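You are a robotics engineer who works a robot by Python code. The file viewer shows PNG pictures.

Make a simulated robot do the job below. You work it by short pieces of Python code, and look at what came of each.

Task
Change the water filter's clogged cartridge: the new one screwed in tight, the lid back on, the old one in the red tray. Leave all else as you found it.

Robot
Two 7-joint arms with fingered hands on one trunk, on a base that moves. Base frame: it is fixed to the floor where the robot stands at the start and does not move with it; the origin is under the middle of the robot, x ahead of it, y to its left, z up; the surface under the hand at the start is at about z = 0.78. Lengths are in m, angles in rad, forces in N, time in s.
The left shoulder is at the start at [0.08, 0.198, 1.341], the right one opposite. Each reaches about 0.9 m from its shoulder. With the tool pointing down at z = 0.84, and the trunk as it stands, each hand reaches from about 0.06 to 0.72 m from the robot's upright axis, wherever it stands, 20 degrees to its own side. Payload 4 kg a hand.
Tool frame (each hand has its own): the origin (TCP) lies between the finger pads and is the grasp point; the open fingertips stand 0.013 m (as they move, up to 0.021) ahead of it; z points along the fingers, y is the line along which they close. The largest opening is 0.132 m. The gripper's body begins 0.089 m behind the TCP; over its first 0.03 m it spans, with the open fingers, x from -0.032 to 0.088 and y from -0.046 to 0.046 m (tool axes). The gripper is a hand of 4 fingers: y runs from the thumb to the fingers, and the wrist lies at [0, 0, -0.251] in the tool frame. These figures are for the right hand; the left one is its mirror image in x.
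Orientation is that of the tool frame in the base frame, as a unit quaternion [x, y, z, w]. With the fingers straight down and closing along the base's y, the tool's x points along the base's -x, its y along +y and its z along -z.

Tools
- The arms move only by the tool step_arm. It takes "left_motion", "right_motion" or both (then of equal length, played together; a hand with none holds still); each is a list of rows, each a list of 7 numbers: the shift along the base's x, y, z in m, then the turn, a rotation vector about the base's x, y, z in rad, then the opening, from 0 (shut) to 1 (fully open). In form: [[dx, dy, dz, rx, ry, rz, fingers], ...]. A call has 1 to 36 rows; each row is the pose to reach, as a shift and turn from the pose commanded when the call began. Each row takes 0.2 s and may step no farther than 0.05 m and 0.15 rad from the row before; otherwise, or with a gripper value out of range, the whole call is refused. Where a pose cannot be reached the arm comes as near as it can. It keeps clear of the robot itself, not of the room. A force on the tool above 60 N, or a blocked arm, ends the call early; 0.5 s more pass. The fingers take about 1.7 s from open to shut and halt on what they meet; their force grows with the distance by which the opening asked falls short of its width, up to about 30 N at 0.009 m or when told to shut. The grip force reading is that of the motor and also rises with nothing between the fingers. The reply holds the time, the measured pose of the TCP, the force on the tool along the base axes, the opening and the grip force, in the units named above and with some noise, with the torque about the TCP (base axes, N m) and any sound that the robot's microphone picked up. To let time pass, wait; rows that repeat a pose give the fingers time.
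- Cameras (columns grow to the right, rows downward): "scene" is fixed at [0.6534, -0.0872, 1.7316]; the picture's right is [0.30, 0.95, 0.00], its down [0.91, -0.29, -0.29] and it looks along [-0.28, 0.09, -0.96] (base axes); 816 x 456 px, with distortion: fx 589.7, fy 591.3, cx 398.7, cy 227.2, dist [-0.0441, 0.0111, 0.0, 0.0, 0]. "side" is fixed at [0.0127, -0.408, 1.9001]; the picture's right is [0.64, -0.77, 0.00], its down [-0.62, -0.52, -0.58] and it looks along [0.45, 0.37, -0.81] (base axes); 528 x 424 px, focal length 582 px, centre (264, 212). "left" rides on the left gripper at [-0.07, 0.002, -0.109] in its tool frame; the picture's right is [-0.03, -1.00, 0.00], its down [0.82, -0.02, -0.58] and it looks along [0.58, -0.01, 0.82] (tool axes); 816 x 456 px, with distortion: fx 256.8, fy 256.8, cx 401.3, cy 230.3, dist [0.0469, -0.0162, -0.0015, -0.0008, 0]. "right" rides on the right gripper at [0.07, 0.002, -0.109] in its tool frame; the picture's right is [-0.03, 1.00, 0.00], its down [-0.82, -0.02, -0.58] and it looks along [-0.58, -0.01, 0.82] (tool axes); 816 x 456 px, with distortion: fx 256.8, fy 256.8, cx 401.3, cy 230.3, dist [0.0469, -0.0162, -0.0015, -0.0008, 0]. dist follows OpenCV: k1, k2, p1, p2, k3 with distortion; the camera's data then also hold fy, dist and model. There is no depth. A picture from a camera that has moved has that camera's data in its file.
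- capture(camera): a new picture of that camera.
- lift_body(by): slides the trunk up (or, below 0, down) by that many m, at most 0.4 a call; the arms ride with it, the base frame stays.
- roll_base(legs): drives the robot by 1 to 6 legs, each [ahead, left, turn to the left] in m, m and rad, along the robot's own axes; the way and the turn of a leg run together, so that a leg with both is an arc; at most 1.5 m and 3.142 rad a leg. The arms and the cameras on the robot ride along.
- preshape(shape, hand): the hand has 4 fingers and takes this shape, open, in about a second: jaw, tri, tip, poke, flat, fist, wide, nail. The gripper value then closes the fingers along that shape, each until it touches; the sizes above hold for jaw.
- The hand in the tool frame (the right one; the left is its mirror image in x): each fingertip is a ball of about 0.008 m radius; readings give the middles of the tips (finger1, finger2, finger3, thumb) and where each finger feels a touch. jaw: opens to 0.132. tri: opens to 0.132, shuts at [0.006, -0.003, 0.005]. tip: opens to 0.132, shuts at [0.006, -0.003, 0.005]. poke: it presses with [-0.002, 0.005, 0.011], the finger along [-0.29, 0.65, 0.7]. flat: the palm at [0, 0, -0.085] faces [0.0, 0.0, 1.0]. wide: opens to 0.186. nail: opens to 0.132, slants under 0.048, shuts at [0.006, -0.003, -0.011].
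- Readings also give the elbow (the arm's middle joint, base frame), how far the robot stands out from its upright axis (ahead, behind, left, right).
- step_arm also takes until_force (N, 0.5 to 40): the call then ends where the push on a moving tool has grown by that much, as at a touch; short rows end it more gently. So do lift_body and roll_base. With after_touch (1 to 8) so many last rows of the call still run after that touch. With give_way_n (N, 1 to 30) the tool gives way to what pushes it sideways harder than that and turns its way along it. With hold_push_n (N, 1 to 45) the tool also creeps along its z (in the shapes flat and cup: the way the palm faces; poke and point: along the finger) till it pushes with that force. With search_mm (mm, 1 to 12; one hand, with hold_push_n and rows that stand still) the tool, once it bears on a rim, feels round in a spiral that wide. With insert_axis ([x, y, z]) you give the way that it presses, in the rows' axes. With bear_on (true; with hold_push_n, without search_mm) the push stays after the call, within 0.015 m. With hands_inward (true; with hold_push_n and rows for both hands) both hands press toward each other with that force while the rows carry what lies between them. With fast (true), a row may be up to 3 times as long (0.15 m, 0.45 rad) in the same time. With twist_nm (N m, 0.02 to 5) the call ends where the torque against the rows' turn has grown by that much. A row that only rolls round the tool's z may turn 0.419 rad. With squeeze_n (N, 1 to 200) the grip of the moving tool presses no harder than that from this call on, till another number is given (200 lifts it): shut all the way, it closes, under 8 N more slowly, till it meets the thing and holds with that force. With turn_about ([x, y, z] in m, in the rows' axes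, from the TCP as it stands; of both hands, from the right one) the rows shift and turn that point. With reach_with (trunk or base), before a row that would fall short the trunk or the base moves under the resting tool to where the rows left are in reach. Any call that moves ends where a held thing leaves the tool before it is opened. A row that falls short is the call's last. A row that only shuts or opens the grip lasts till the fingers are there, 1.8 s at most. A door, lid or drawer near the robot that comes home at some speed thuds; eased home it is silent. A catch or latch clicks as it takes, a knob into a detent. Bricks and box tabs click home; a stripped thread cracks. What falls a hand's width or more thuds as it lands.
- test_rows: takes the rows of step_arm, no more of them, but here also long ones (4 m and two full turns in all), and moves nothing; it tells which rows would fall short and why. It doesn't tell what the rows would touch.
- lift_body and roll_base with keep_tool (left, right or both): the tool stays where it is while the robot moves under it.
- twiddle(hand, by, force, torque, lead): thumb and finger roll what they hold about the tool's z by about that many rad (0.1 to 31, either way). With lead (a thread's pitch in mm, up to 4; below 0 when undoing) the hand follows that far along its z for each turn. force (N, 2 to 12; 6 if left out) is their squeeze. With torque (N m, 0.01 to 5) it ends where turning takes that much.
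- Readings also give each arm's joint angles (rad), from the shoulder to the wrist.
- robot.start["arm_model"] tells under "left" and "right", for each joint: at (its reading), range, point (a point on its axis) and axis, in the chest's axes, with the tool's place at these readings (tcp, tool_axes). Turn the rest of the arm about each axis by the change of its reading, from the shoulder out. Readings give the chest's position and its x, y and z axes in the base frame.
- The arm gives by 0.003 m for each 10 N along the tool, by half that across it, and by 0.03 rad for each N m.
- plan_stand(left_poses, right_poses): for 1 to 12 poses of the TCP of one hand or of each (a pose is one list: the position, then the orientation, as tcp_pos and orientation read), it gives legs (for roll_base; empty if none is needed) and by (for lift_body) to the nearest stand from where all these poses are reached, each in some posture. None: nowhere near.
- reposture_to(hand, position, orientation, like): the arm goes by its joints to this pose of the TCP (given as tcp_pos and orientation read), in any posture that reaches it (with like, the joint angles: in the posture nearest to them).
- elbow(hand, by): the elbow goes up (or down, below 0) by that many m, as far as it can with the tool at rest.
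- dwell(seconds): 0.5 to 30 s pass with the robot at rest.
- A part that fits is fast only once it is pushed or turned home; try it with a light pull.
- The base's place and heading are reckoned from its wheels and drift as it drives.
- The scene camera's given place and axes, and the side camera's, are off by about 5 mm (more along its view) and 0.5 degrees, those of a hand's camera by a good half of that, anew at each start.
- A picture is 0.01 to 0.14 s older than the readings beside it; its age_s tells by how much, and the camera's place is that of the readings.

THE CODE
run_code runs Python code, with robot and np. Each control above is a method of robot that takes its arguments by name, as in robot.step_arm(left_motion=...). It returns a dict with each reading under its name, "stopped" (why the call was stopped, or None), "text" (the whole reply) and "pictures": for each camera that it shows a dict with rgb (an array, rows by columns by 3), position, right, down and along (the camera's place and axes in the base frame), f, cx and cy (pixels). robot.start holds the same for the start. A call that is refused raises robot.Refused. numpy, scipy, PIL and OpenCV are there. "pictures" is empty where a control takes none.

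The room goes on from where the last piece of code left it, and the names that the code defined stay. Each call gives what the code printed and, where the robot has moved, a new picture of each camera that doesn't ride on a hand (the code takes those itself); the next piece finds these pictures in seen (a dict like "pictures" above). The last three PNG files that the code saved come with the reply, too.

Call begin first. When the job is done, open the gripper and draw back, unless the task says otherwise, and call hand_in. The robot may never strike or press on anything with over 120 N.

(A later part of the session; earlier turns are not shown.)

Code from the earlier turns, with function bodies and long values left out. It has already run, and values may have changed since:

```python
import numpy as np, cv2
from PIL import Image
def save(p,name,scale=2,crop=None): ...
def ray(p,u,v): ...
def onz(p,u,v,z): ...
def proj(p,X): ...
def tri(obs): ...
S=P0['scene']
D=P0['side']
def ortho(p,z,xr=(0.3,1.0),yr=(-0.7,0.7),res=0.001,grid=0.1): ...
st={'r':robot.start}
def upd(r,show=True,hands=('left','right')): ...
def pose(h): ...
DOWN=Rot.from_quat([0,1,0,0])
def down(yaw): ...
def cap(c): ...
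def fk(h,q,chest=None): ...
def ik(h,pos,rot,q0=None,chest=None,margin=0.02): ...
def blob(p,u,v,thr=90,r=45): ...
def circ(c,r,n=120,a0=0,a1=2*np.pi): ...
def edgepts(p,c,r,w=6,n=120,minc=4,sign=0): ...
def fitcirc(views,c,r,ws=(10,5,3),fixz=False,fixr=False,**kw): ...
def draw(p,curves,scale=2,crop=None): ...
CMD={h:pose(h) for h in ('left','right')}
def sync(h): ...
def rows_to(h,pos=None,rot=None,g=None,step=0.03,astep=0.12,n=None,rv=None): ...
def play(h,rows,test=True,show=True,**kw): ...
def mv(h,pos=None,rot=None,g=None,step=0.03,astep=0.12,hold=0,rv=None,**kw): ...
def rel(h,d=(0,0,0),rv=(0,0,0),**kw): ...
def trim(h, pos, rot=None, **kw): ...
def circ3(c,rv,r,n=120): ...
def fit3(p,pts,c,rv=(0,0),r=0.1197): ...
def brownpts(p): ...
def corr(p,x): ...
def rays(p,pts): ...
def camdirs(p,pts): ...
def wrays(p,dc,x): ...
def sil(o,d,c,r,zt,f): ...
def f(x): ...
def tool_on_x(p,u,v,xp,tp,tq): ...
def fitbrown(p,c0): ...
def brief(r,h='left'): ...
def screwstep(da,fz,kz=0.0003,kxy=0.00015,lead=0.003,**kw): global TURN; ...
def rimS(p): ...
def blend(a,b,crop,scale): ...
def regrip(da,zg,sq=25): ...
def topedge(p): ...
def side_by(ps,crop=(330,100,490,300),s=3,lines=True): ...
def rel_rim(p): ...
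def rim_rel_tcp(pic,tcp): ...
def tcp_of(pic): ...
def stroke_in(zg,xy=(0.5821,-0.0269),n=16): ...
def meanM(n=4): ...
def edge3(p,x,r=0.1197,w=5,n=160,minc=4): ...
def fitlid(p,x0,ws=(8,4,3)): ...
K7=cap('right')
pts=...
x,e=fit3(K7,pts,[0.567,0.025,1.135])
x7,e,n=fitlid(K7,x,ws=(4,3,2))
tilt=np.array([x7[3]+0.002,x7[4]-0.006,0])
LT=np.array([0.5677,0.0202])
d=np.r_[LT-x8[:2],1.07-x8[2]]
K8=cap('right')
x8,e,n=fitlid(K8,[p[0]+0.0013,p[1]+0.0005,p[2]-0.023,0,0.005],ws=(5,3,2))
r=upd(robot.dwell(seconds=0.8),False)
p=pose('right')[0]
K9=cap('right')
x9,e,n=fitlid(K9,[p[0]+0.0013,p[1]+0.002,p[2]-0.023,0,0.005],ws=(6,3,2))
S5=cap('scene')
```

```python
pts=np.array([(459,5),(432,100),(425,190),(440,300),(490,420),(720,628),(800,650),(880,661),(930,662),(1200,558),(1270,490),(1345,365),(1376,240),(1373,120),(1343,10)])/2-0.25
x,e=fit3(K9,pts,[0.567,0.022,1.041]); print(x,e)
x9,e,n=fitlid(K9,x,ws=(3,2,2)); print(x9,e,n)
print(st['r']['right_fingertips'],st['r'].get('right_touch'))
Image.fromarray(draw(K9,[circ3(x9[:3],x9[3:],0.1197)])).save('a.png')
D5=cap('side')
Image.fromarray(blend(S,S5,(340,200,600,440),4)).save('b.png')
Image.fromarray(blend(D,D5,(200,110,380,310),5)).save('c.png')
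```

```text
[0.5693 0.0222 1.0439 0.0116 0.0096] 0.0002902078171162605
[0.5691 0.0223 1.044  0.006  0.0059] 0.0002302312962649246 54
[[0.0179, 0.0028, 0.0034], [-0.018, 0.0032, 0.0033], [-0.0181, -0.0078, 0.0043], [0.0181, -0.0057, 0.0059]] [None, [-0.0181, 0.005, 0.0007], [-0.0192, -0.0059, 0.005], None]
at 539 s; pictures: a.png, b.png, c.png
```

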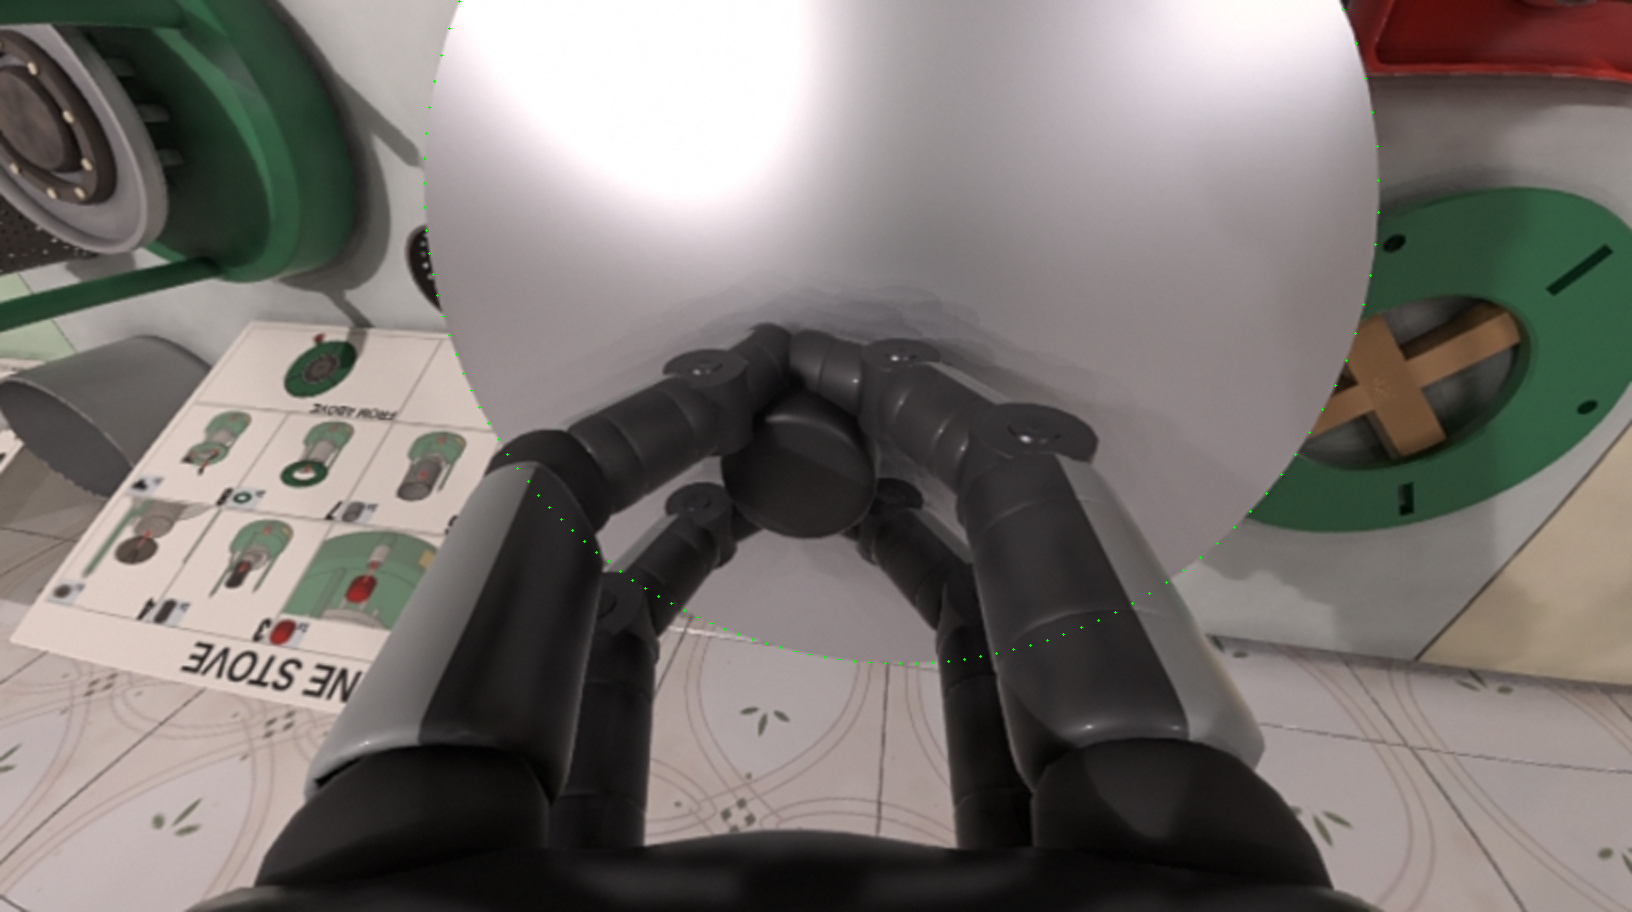

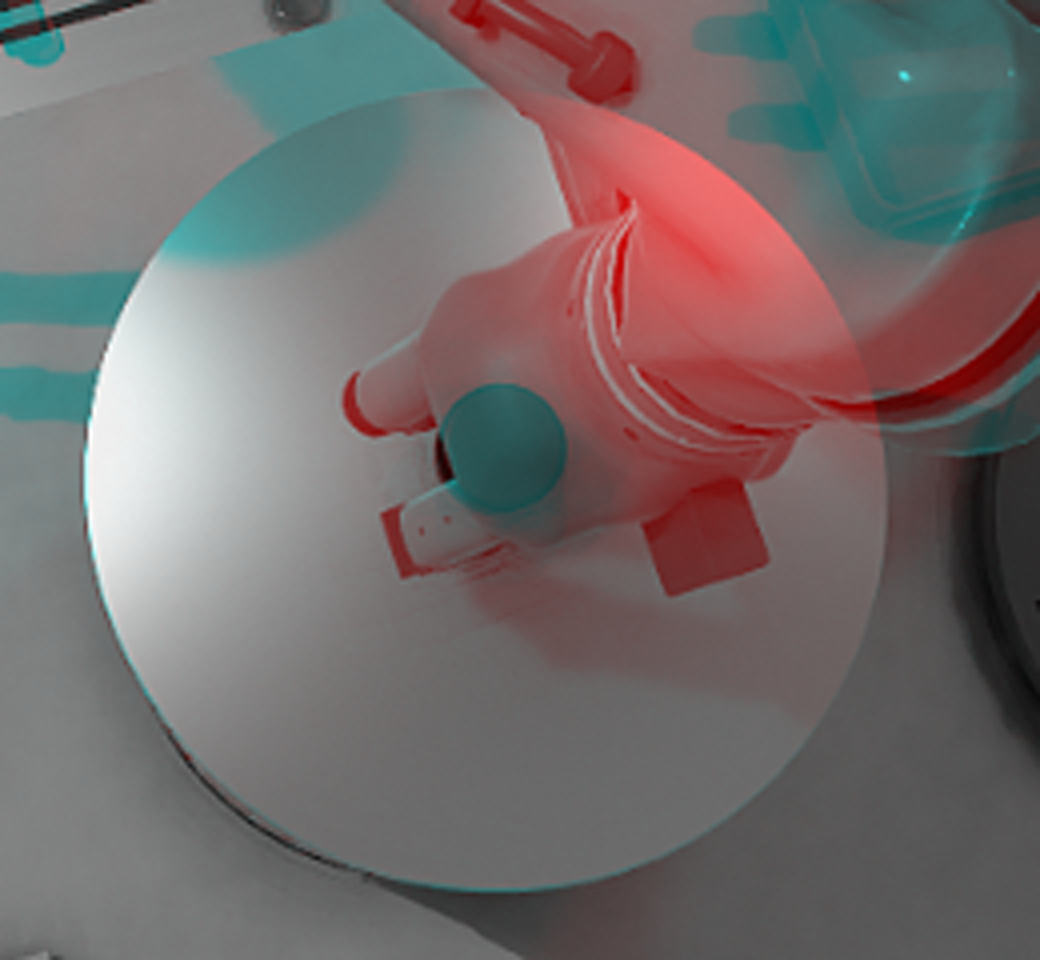

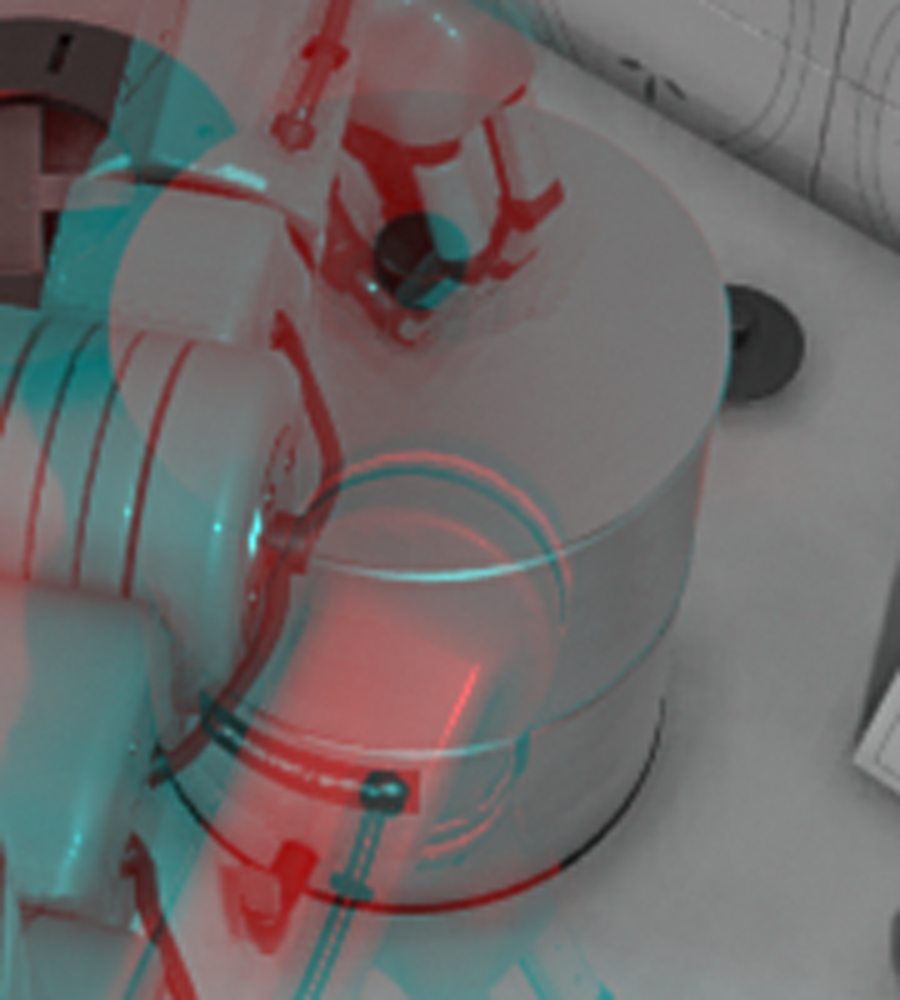

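```python
sync('right')
p,q=CMD['right']; rv=(DOWN*q.inv()).as_rotvec(); d=np.array([0.5678,0.0208,1.0745])-p
rows=[]
for i in range(1,11):
    s=i/10; rows.append([*(d*s),*(rv*s),0.06+0.036*i])
rows=[list(map(float,x)) for x in rows]; rows+=[rows[-1]]*3
r=play('right',rows,show=False); brief(r,'right'); print(r.get('right_touch'))
K10=cap('right'); save(K10,'a.png',2)
print(fitlid(K10,[0.568,0.021,1.041,0,0.005],ws=(8,4,2)))
```

```text
t 541.5 p [0.5671 0.0206 1.0727] rv [0.008 0.008 0.   ] F [0.02, -0.19, -0.15] M [-0.01, 0.03, 0.05] gap 0.054 gf 0.0 j7 1.051  []
None
(array([ 0.5674,  0.022 ,  1.0423, -0.0052,  0.0049]), np.float64(0.00023361493367405006), 56)
at 542 s; pictures: scene, side, a.png
```

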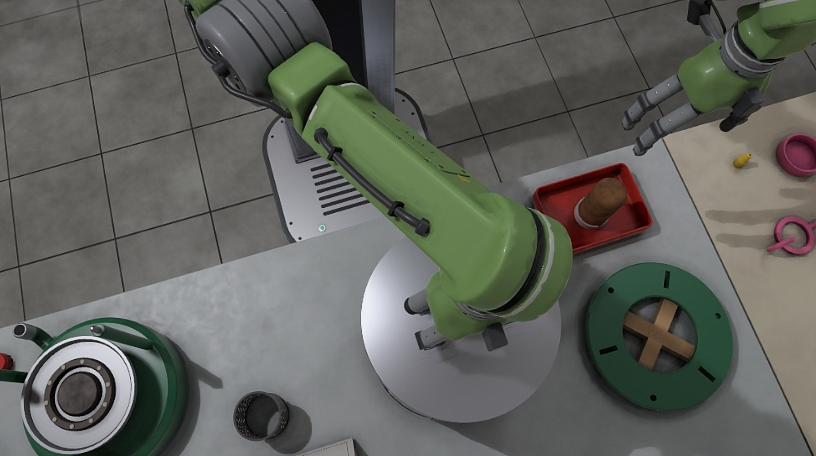

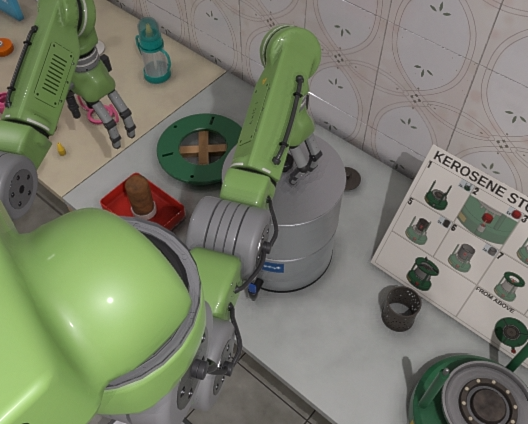

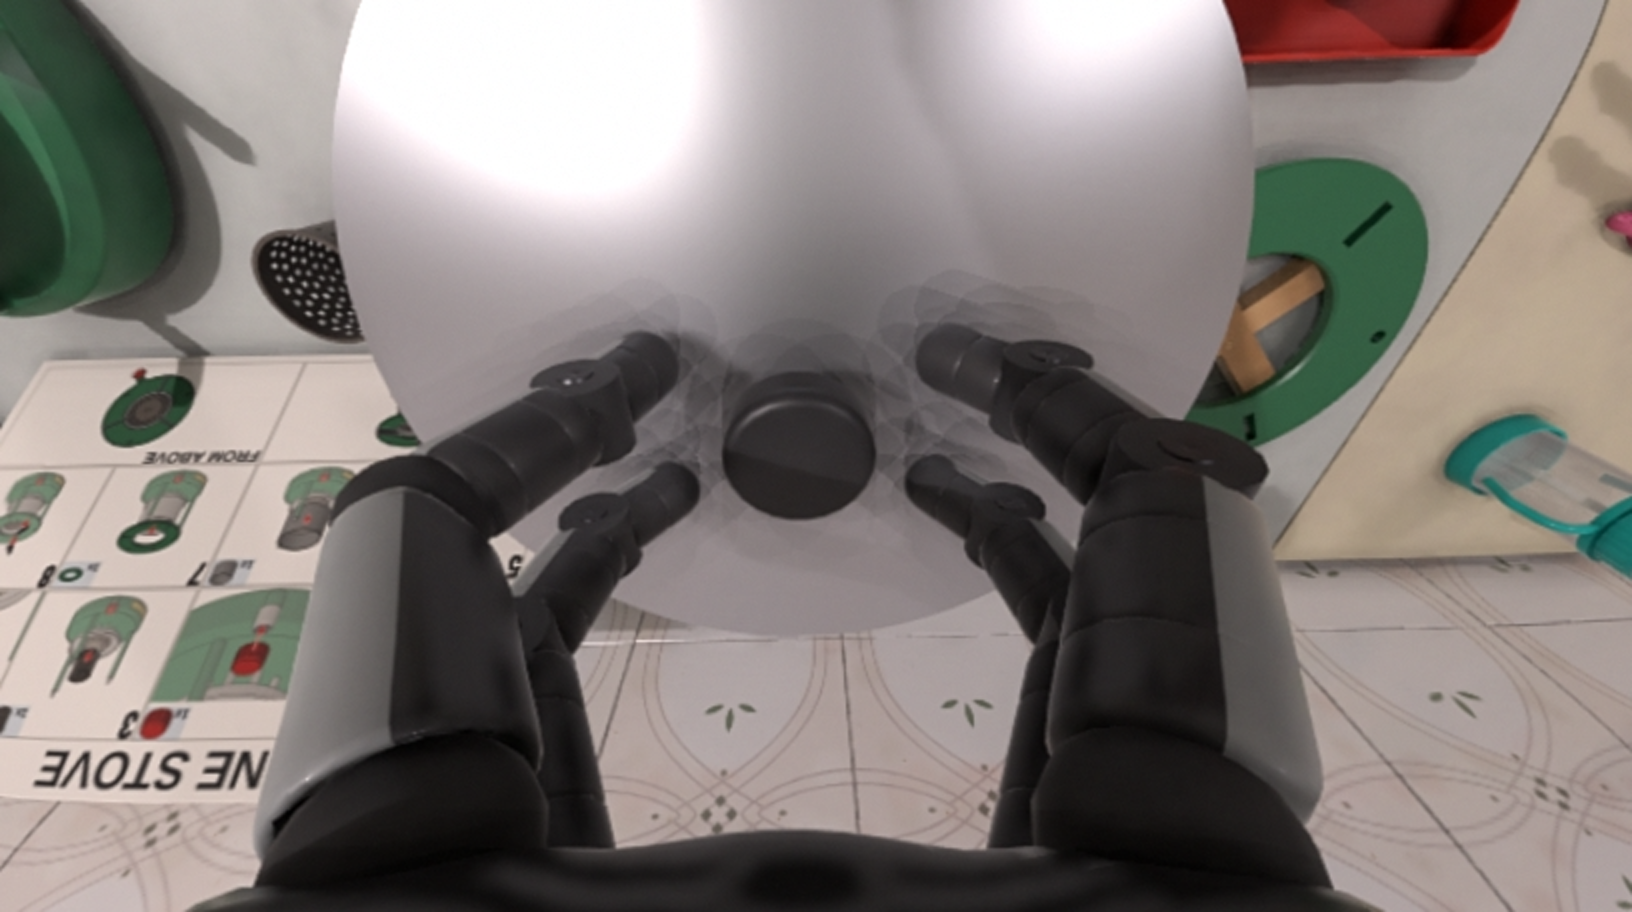

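```python
r=rel('right',[0,0,-0.009],step=0.001,until_force=6,show=False); brief(r,'right')
r=mv('right',[0.5675,0.0208,1.15],down(0),step=0.01,show=False); brief(r,'right')
r=mv('right',[0.58,-0.2,1.15],g=1.0,show=False)
r=mv('right',[0.45,-0.22,1.09],show=False)
r=mv('right',[0.34,-0.24,1.04],hold=1,show=False); brief(r,'right')
r=mv('left',[0.34,0.26,1.04],g=1.0,hold=1,show=False); brief(r)
r=upd(robot.dwell(seconds=2),False)
S6=cap('scene'); D6=cap('side'); R6=cap('right')
print(fitcirc([S6],[0.5785,0.0116,1.041],0.1174,fixr=True,ws=(4,3,2),sign=-1), fitcirc([S],[0.5785,0.0116,1.041],0.1174,fixr=True,ws=(4,3,2),sign=-1))
Image.fromarray(blend(S,S6,(0,0,816,456),2)).save('a.png')
Image.fromarray(np.hstack([cv2.resize(np.ascontiguousarray(x['rgb'][110:310,200:370]),None,fx=4.5,fy=4.5,interpolation=cv2.INTER_CUBIC) for x in (D,D6)])).save('b.png')
save(R6,'c.png',2)
```

```text
t 543.9 p [0.5682 0.019  1.07  ] rv [0.006 0.006 0.   ] F [-0.3, -0.4, 0.1] M [0.02, -0.01, 0.02] gap 0.0542 gf 0.0 j7 1.056 stopped in row 9 (right hand): the force on the tool changed by as much as was asked; the commanded pose now lies on the row's line, as far along as the tool got []
t 546.2 p [0.567  0.023  1.1518] rv [ 0.002 -0.002  0.002] F [0.0, 0.4, 0.6] M [0.01, 0.01, -0.04] gap 0.0542 gf 0.0 j7 0.89  []
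NOT MOVED right hand would fall short: row 4, 5, 6 (row 4: the arm would meet the robot's body; short by 0.018 m and 0.0 rad; no clear posture reaches the last pose from here; it does with the base -0.071 m ahead and 0.071 to the left; it does with the tool turned by [-0.262, 0.0, 0.0] rad about the base axes; with reach_with the robot looks for a place from which the rows are in reach)
right fingertips at the last pose, as now bent (base frame): [[0.322, -0.164, 1.036], [0.358, -0.164, 1.036], [0.358, -0.312, 1.036], [0.322, -0.312, 1.035]]
Traceback (most recent call last):
  File "code61", line 6, in <module>
    r=mv('right',[0.34,-0.24,1.04],hold=1,show=False); brief(r,'right')
  File "code10", line 24, in mv
    return play(h,rows,**kw)
  File "code10", line 15, in play
    if 'every row is in reach' not in t: print('NOT MOVED',t); raise RuntimeError('reach')
                                                               ^^^^^^^^^^^^^^^^^^^^^^^^^^^
RuntimeError: reach
at 550 s; pictures: scene, side
```

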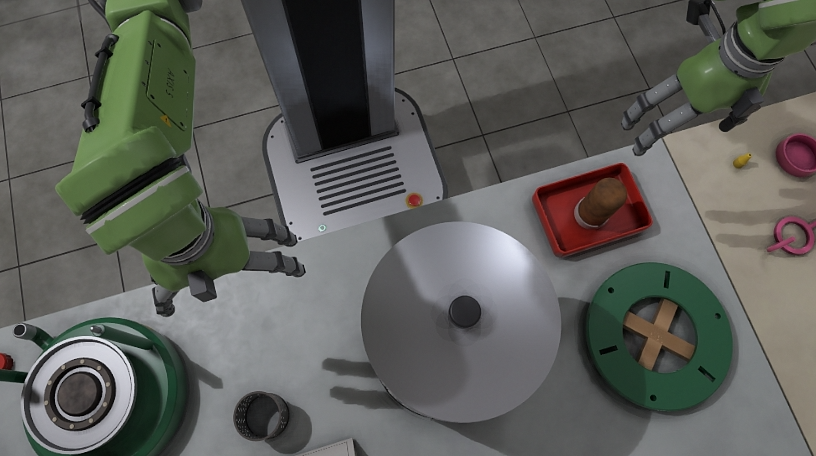

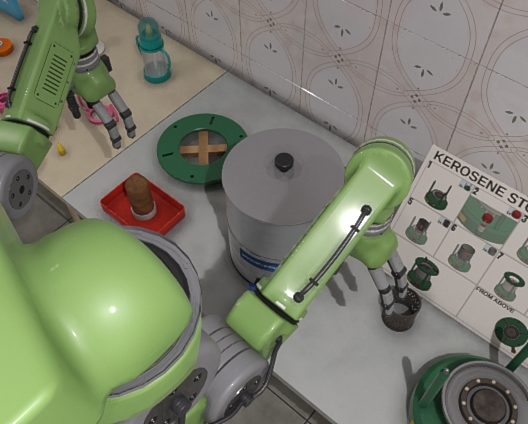

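```python
for tgt in ([0.38,-0.16,1.06],[0.41,-0.18,1.07]):
    try: r=mv('right',tgt,hold=1,show=False); brief(r,'right'); break
    except RuntimeError: pass
r=mv('left',g=1.0,hold=1,show=False); brief(r)
r=upd(robot.dwell(seconds=2),False)
S6=cap('scene'); D6=cap('side'); R6=cap('right')
print(fitcirc([S6],[0.5785,0.0116,1.041],0.1174,fixr=True,ws=(4,3,2),sign=-1), fitcirc([S],[0.5785,0.0116,1.041],0.1174,fixr=True,ws=(4,3,2),sign=-1))
Image.fromarray(blend(S,S6,(0,0,816,456),2)).save('a.png')
Image.fromarray(blend(D,D6,(0,0,528,424),2.5)).save('b.png')
save(R6,'c.png',2)
```

```text
t 552.5 p [ 0.3813 -0.1571  1.0622] rv [0.    0.    0.002] F [-0.2, -0.5, 0.7] M [-0.02, -0.01, -0.01] gap 0.1316 gf 0.1 j7 0.464  []
t 554.5 p [0.422  0.3586 1.0723] rv [0.003 0.003 3.126] F [0.09, -0.06, 0.16] M [0.04, 0.01, -0.02] gap 0.1319 gf 0.1 j7 0.04  []
(array([0.5779, 0.0128, 1.0405, 0.1174]), np.float64(0.00013281282792622362), 91) (array([0.5781, 0.0133, 1.0403, 0.1174]), np.float64(0.00013233291001773367), 98)
at 556 s; pictures: scene, side, a.png, b.png, c.png
```

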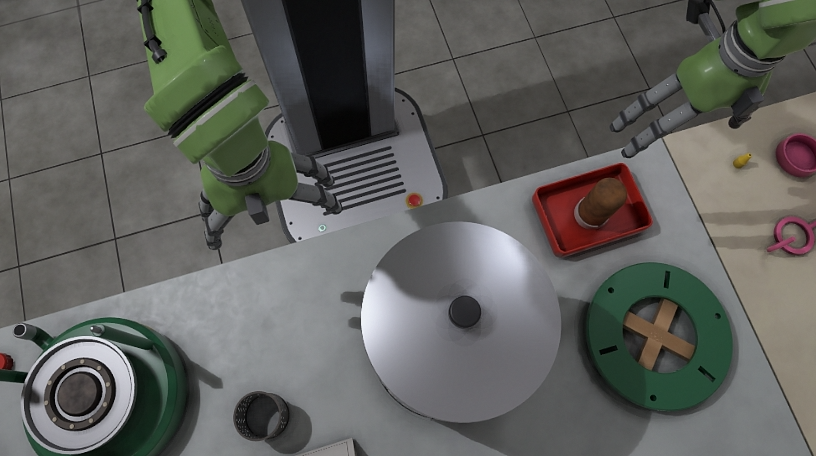

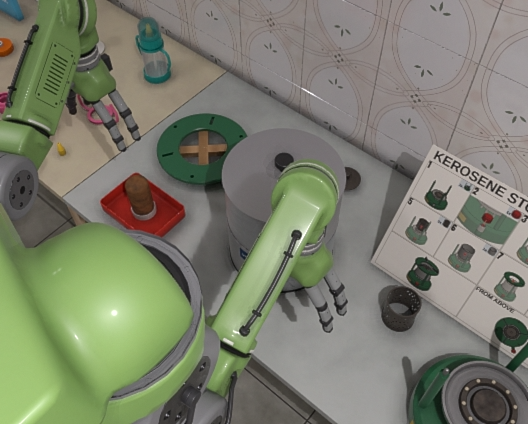

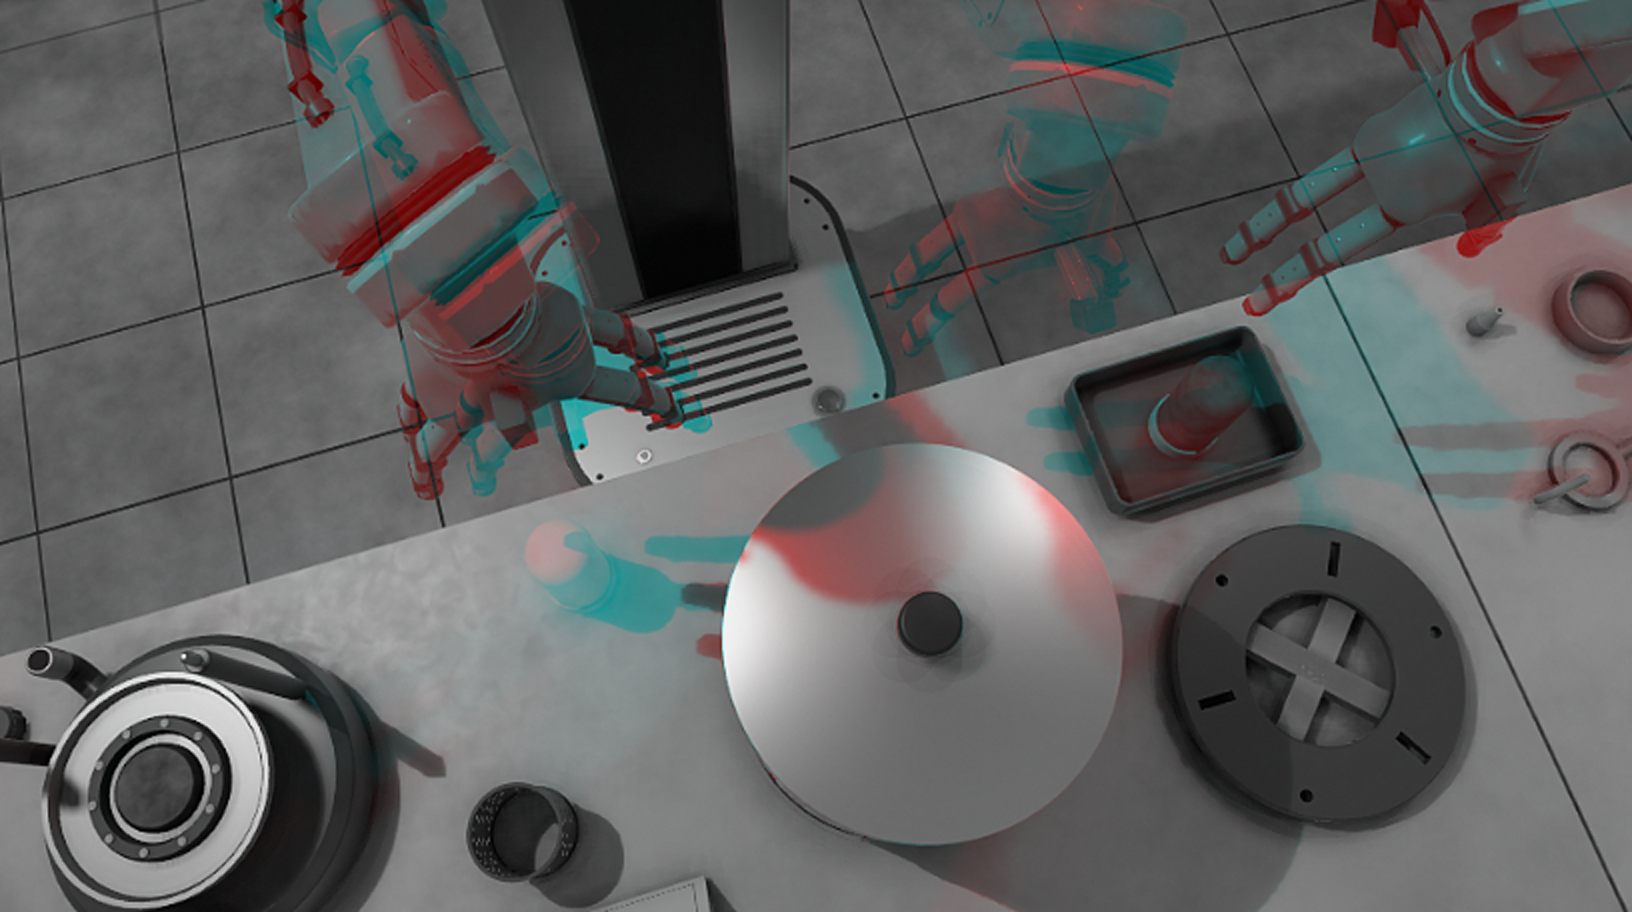

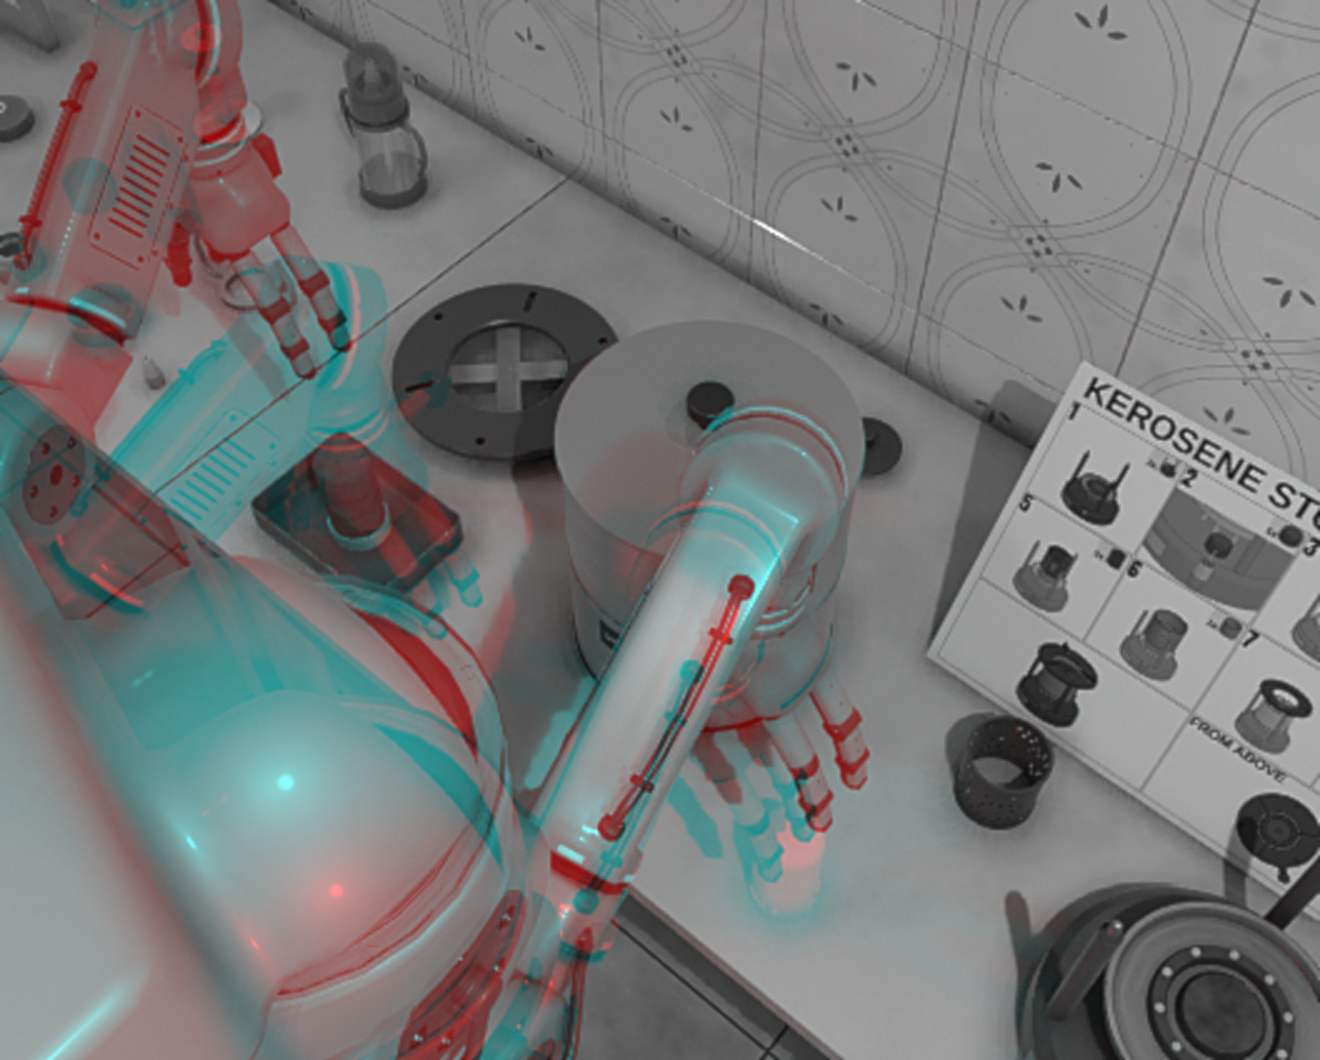

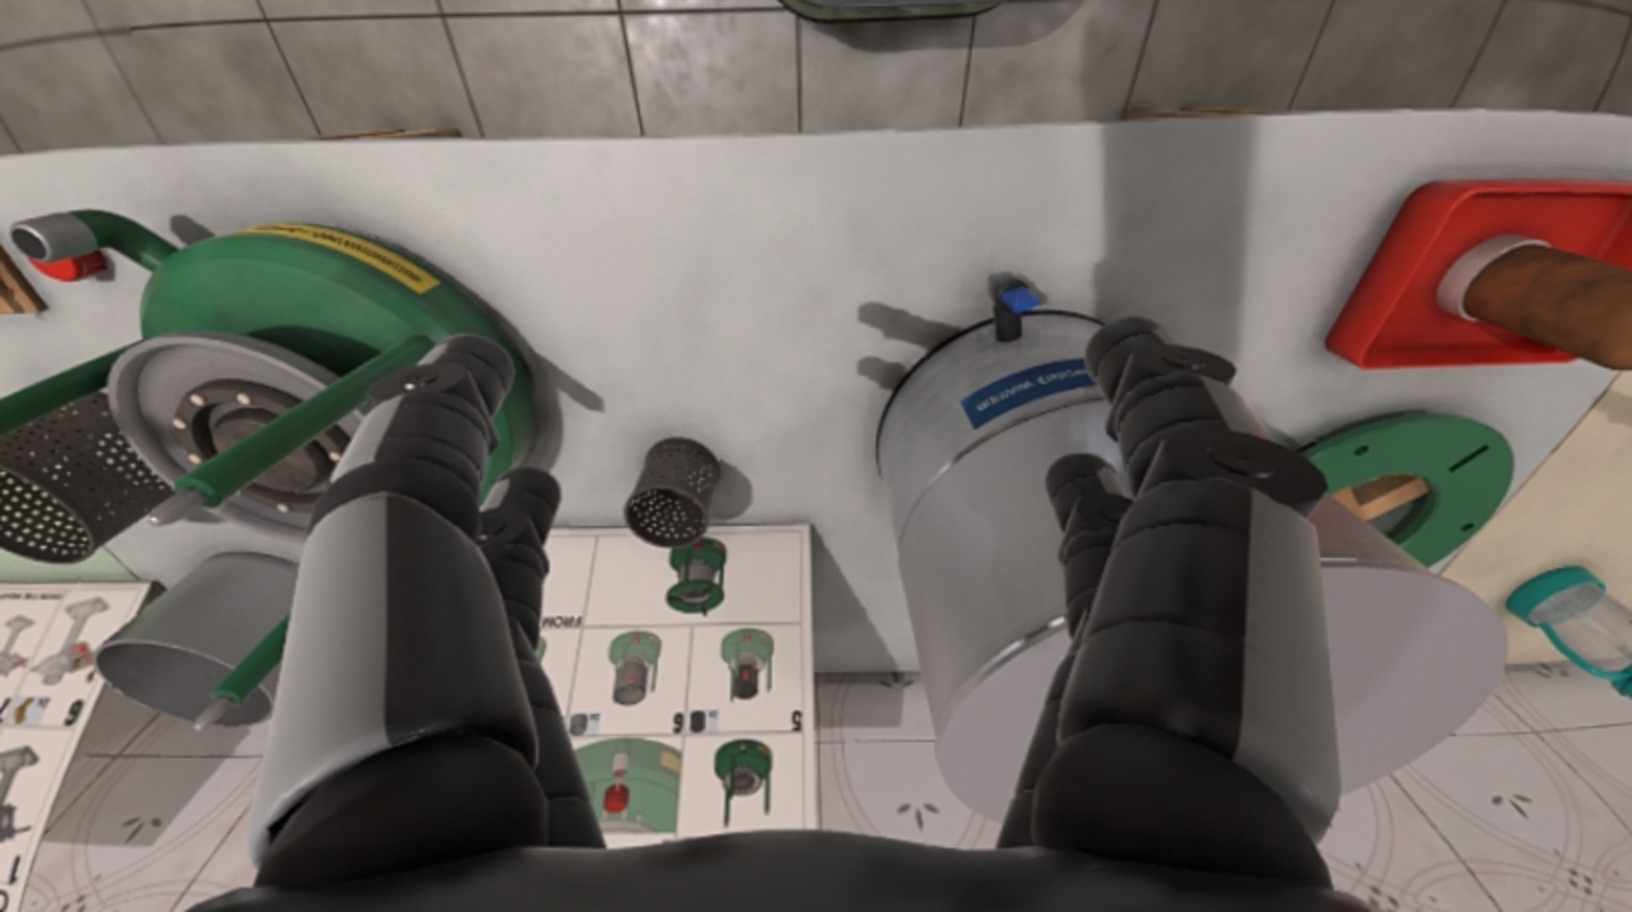

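Request:
hand_in()

```text
Handed in.
```

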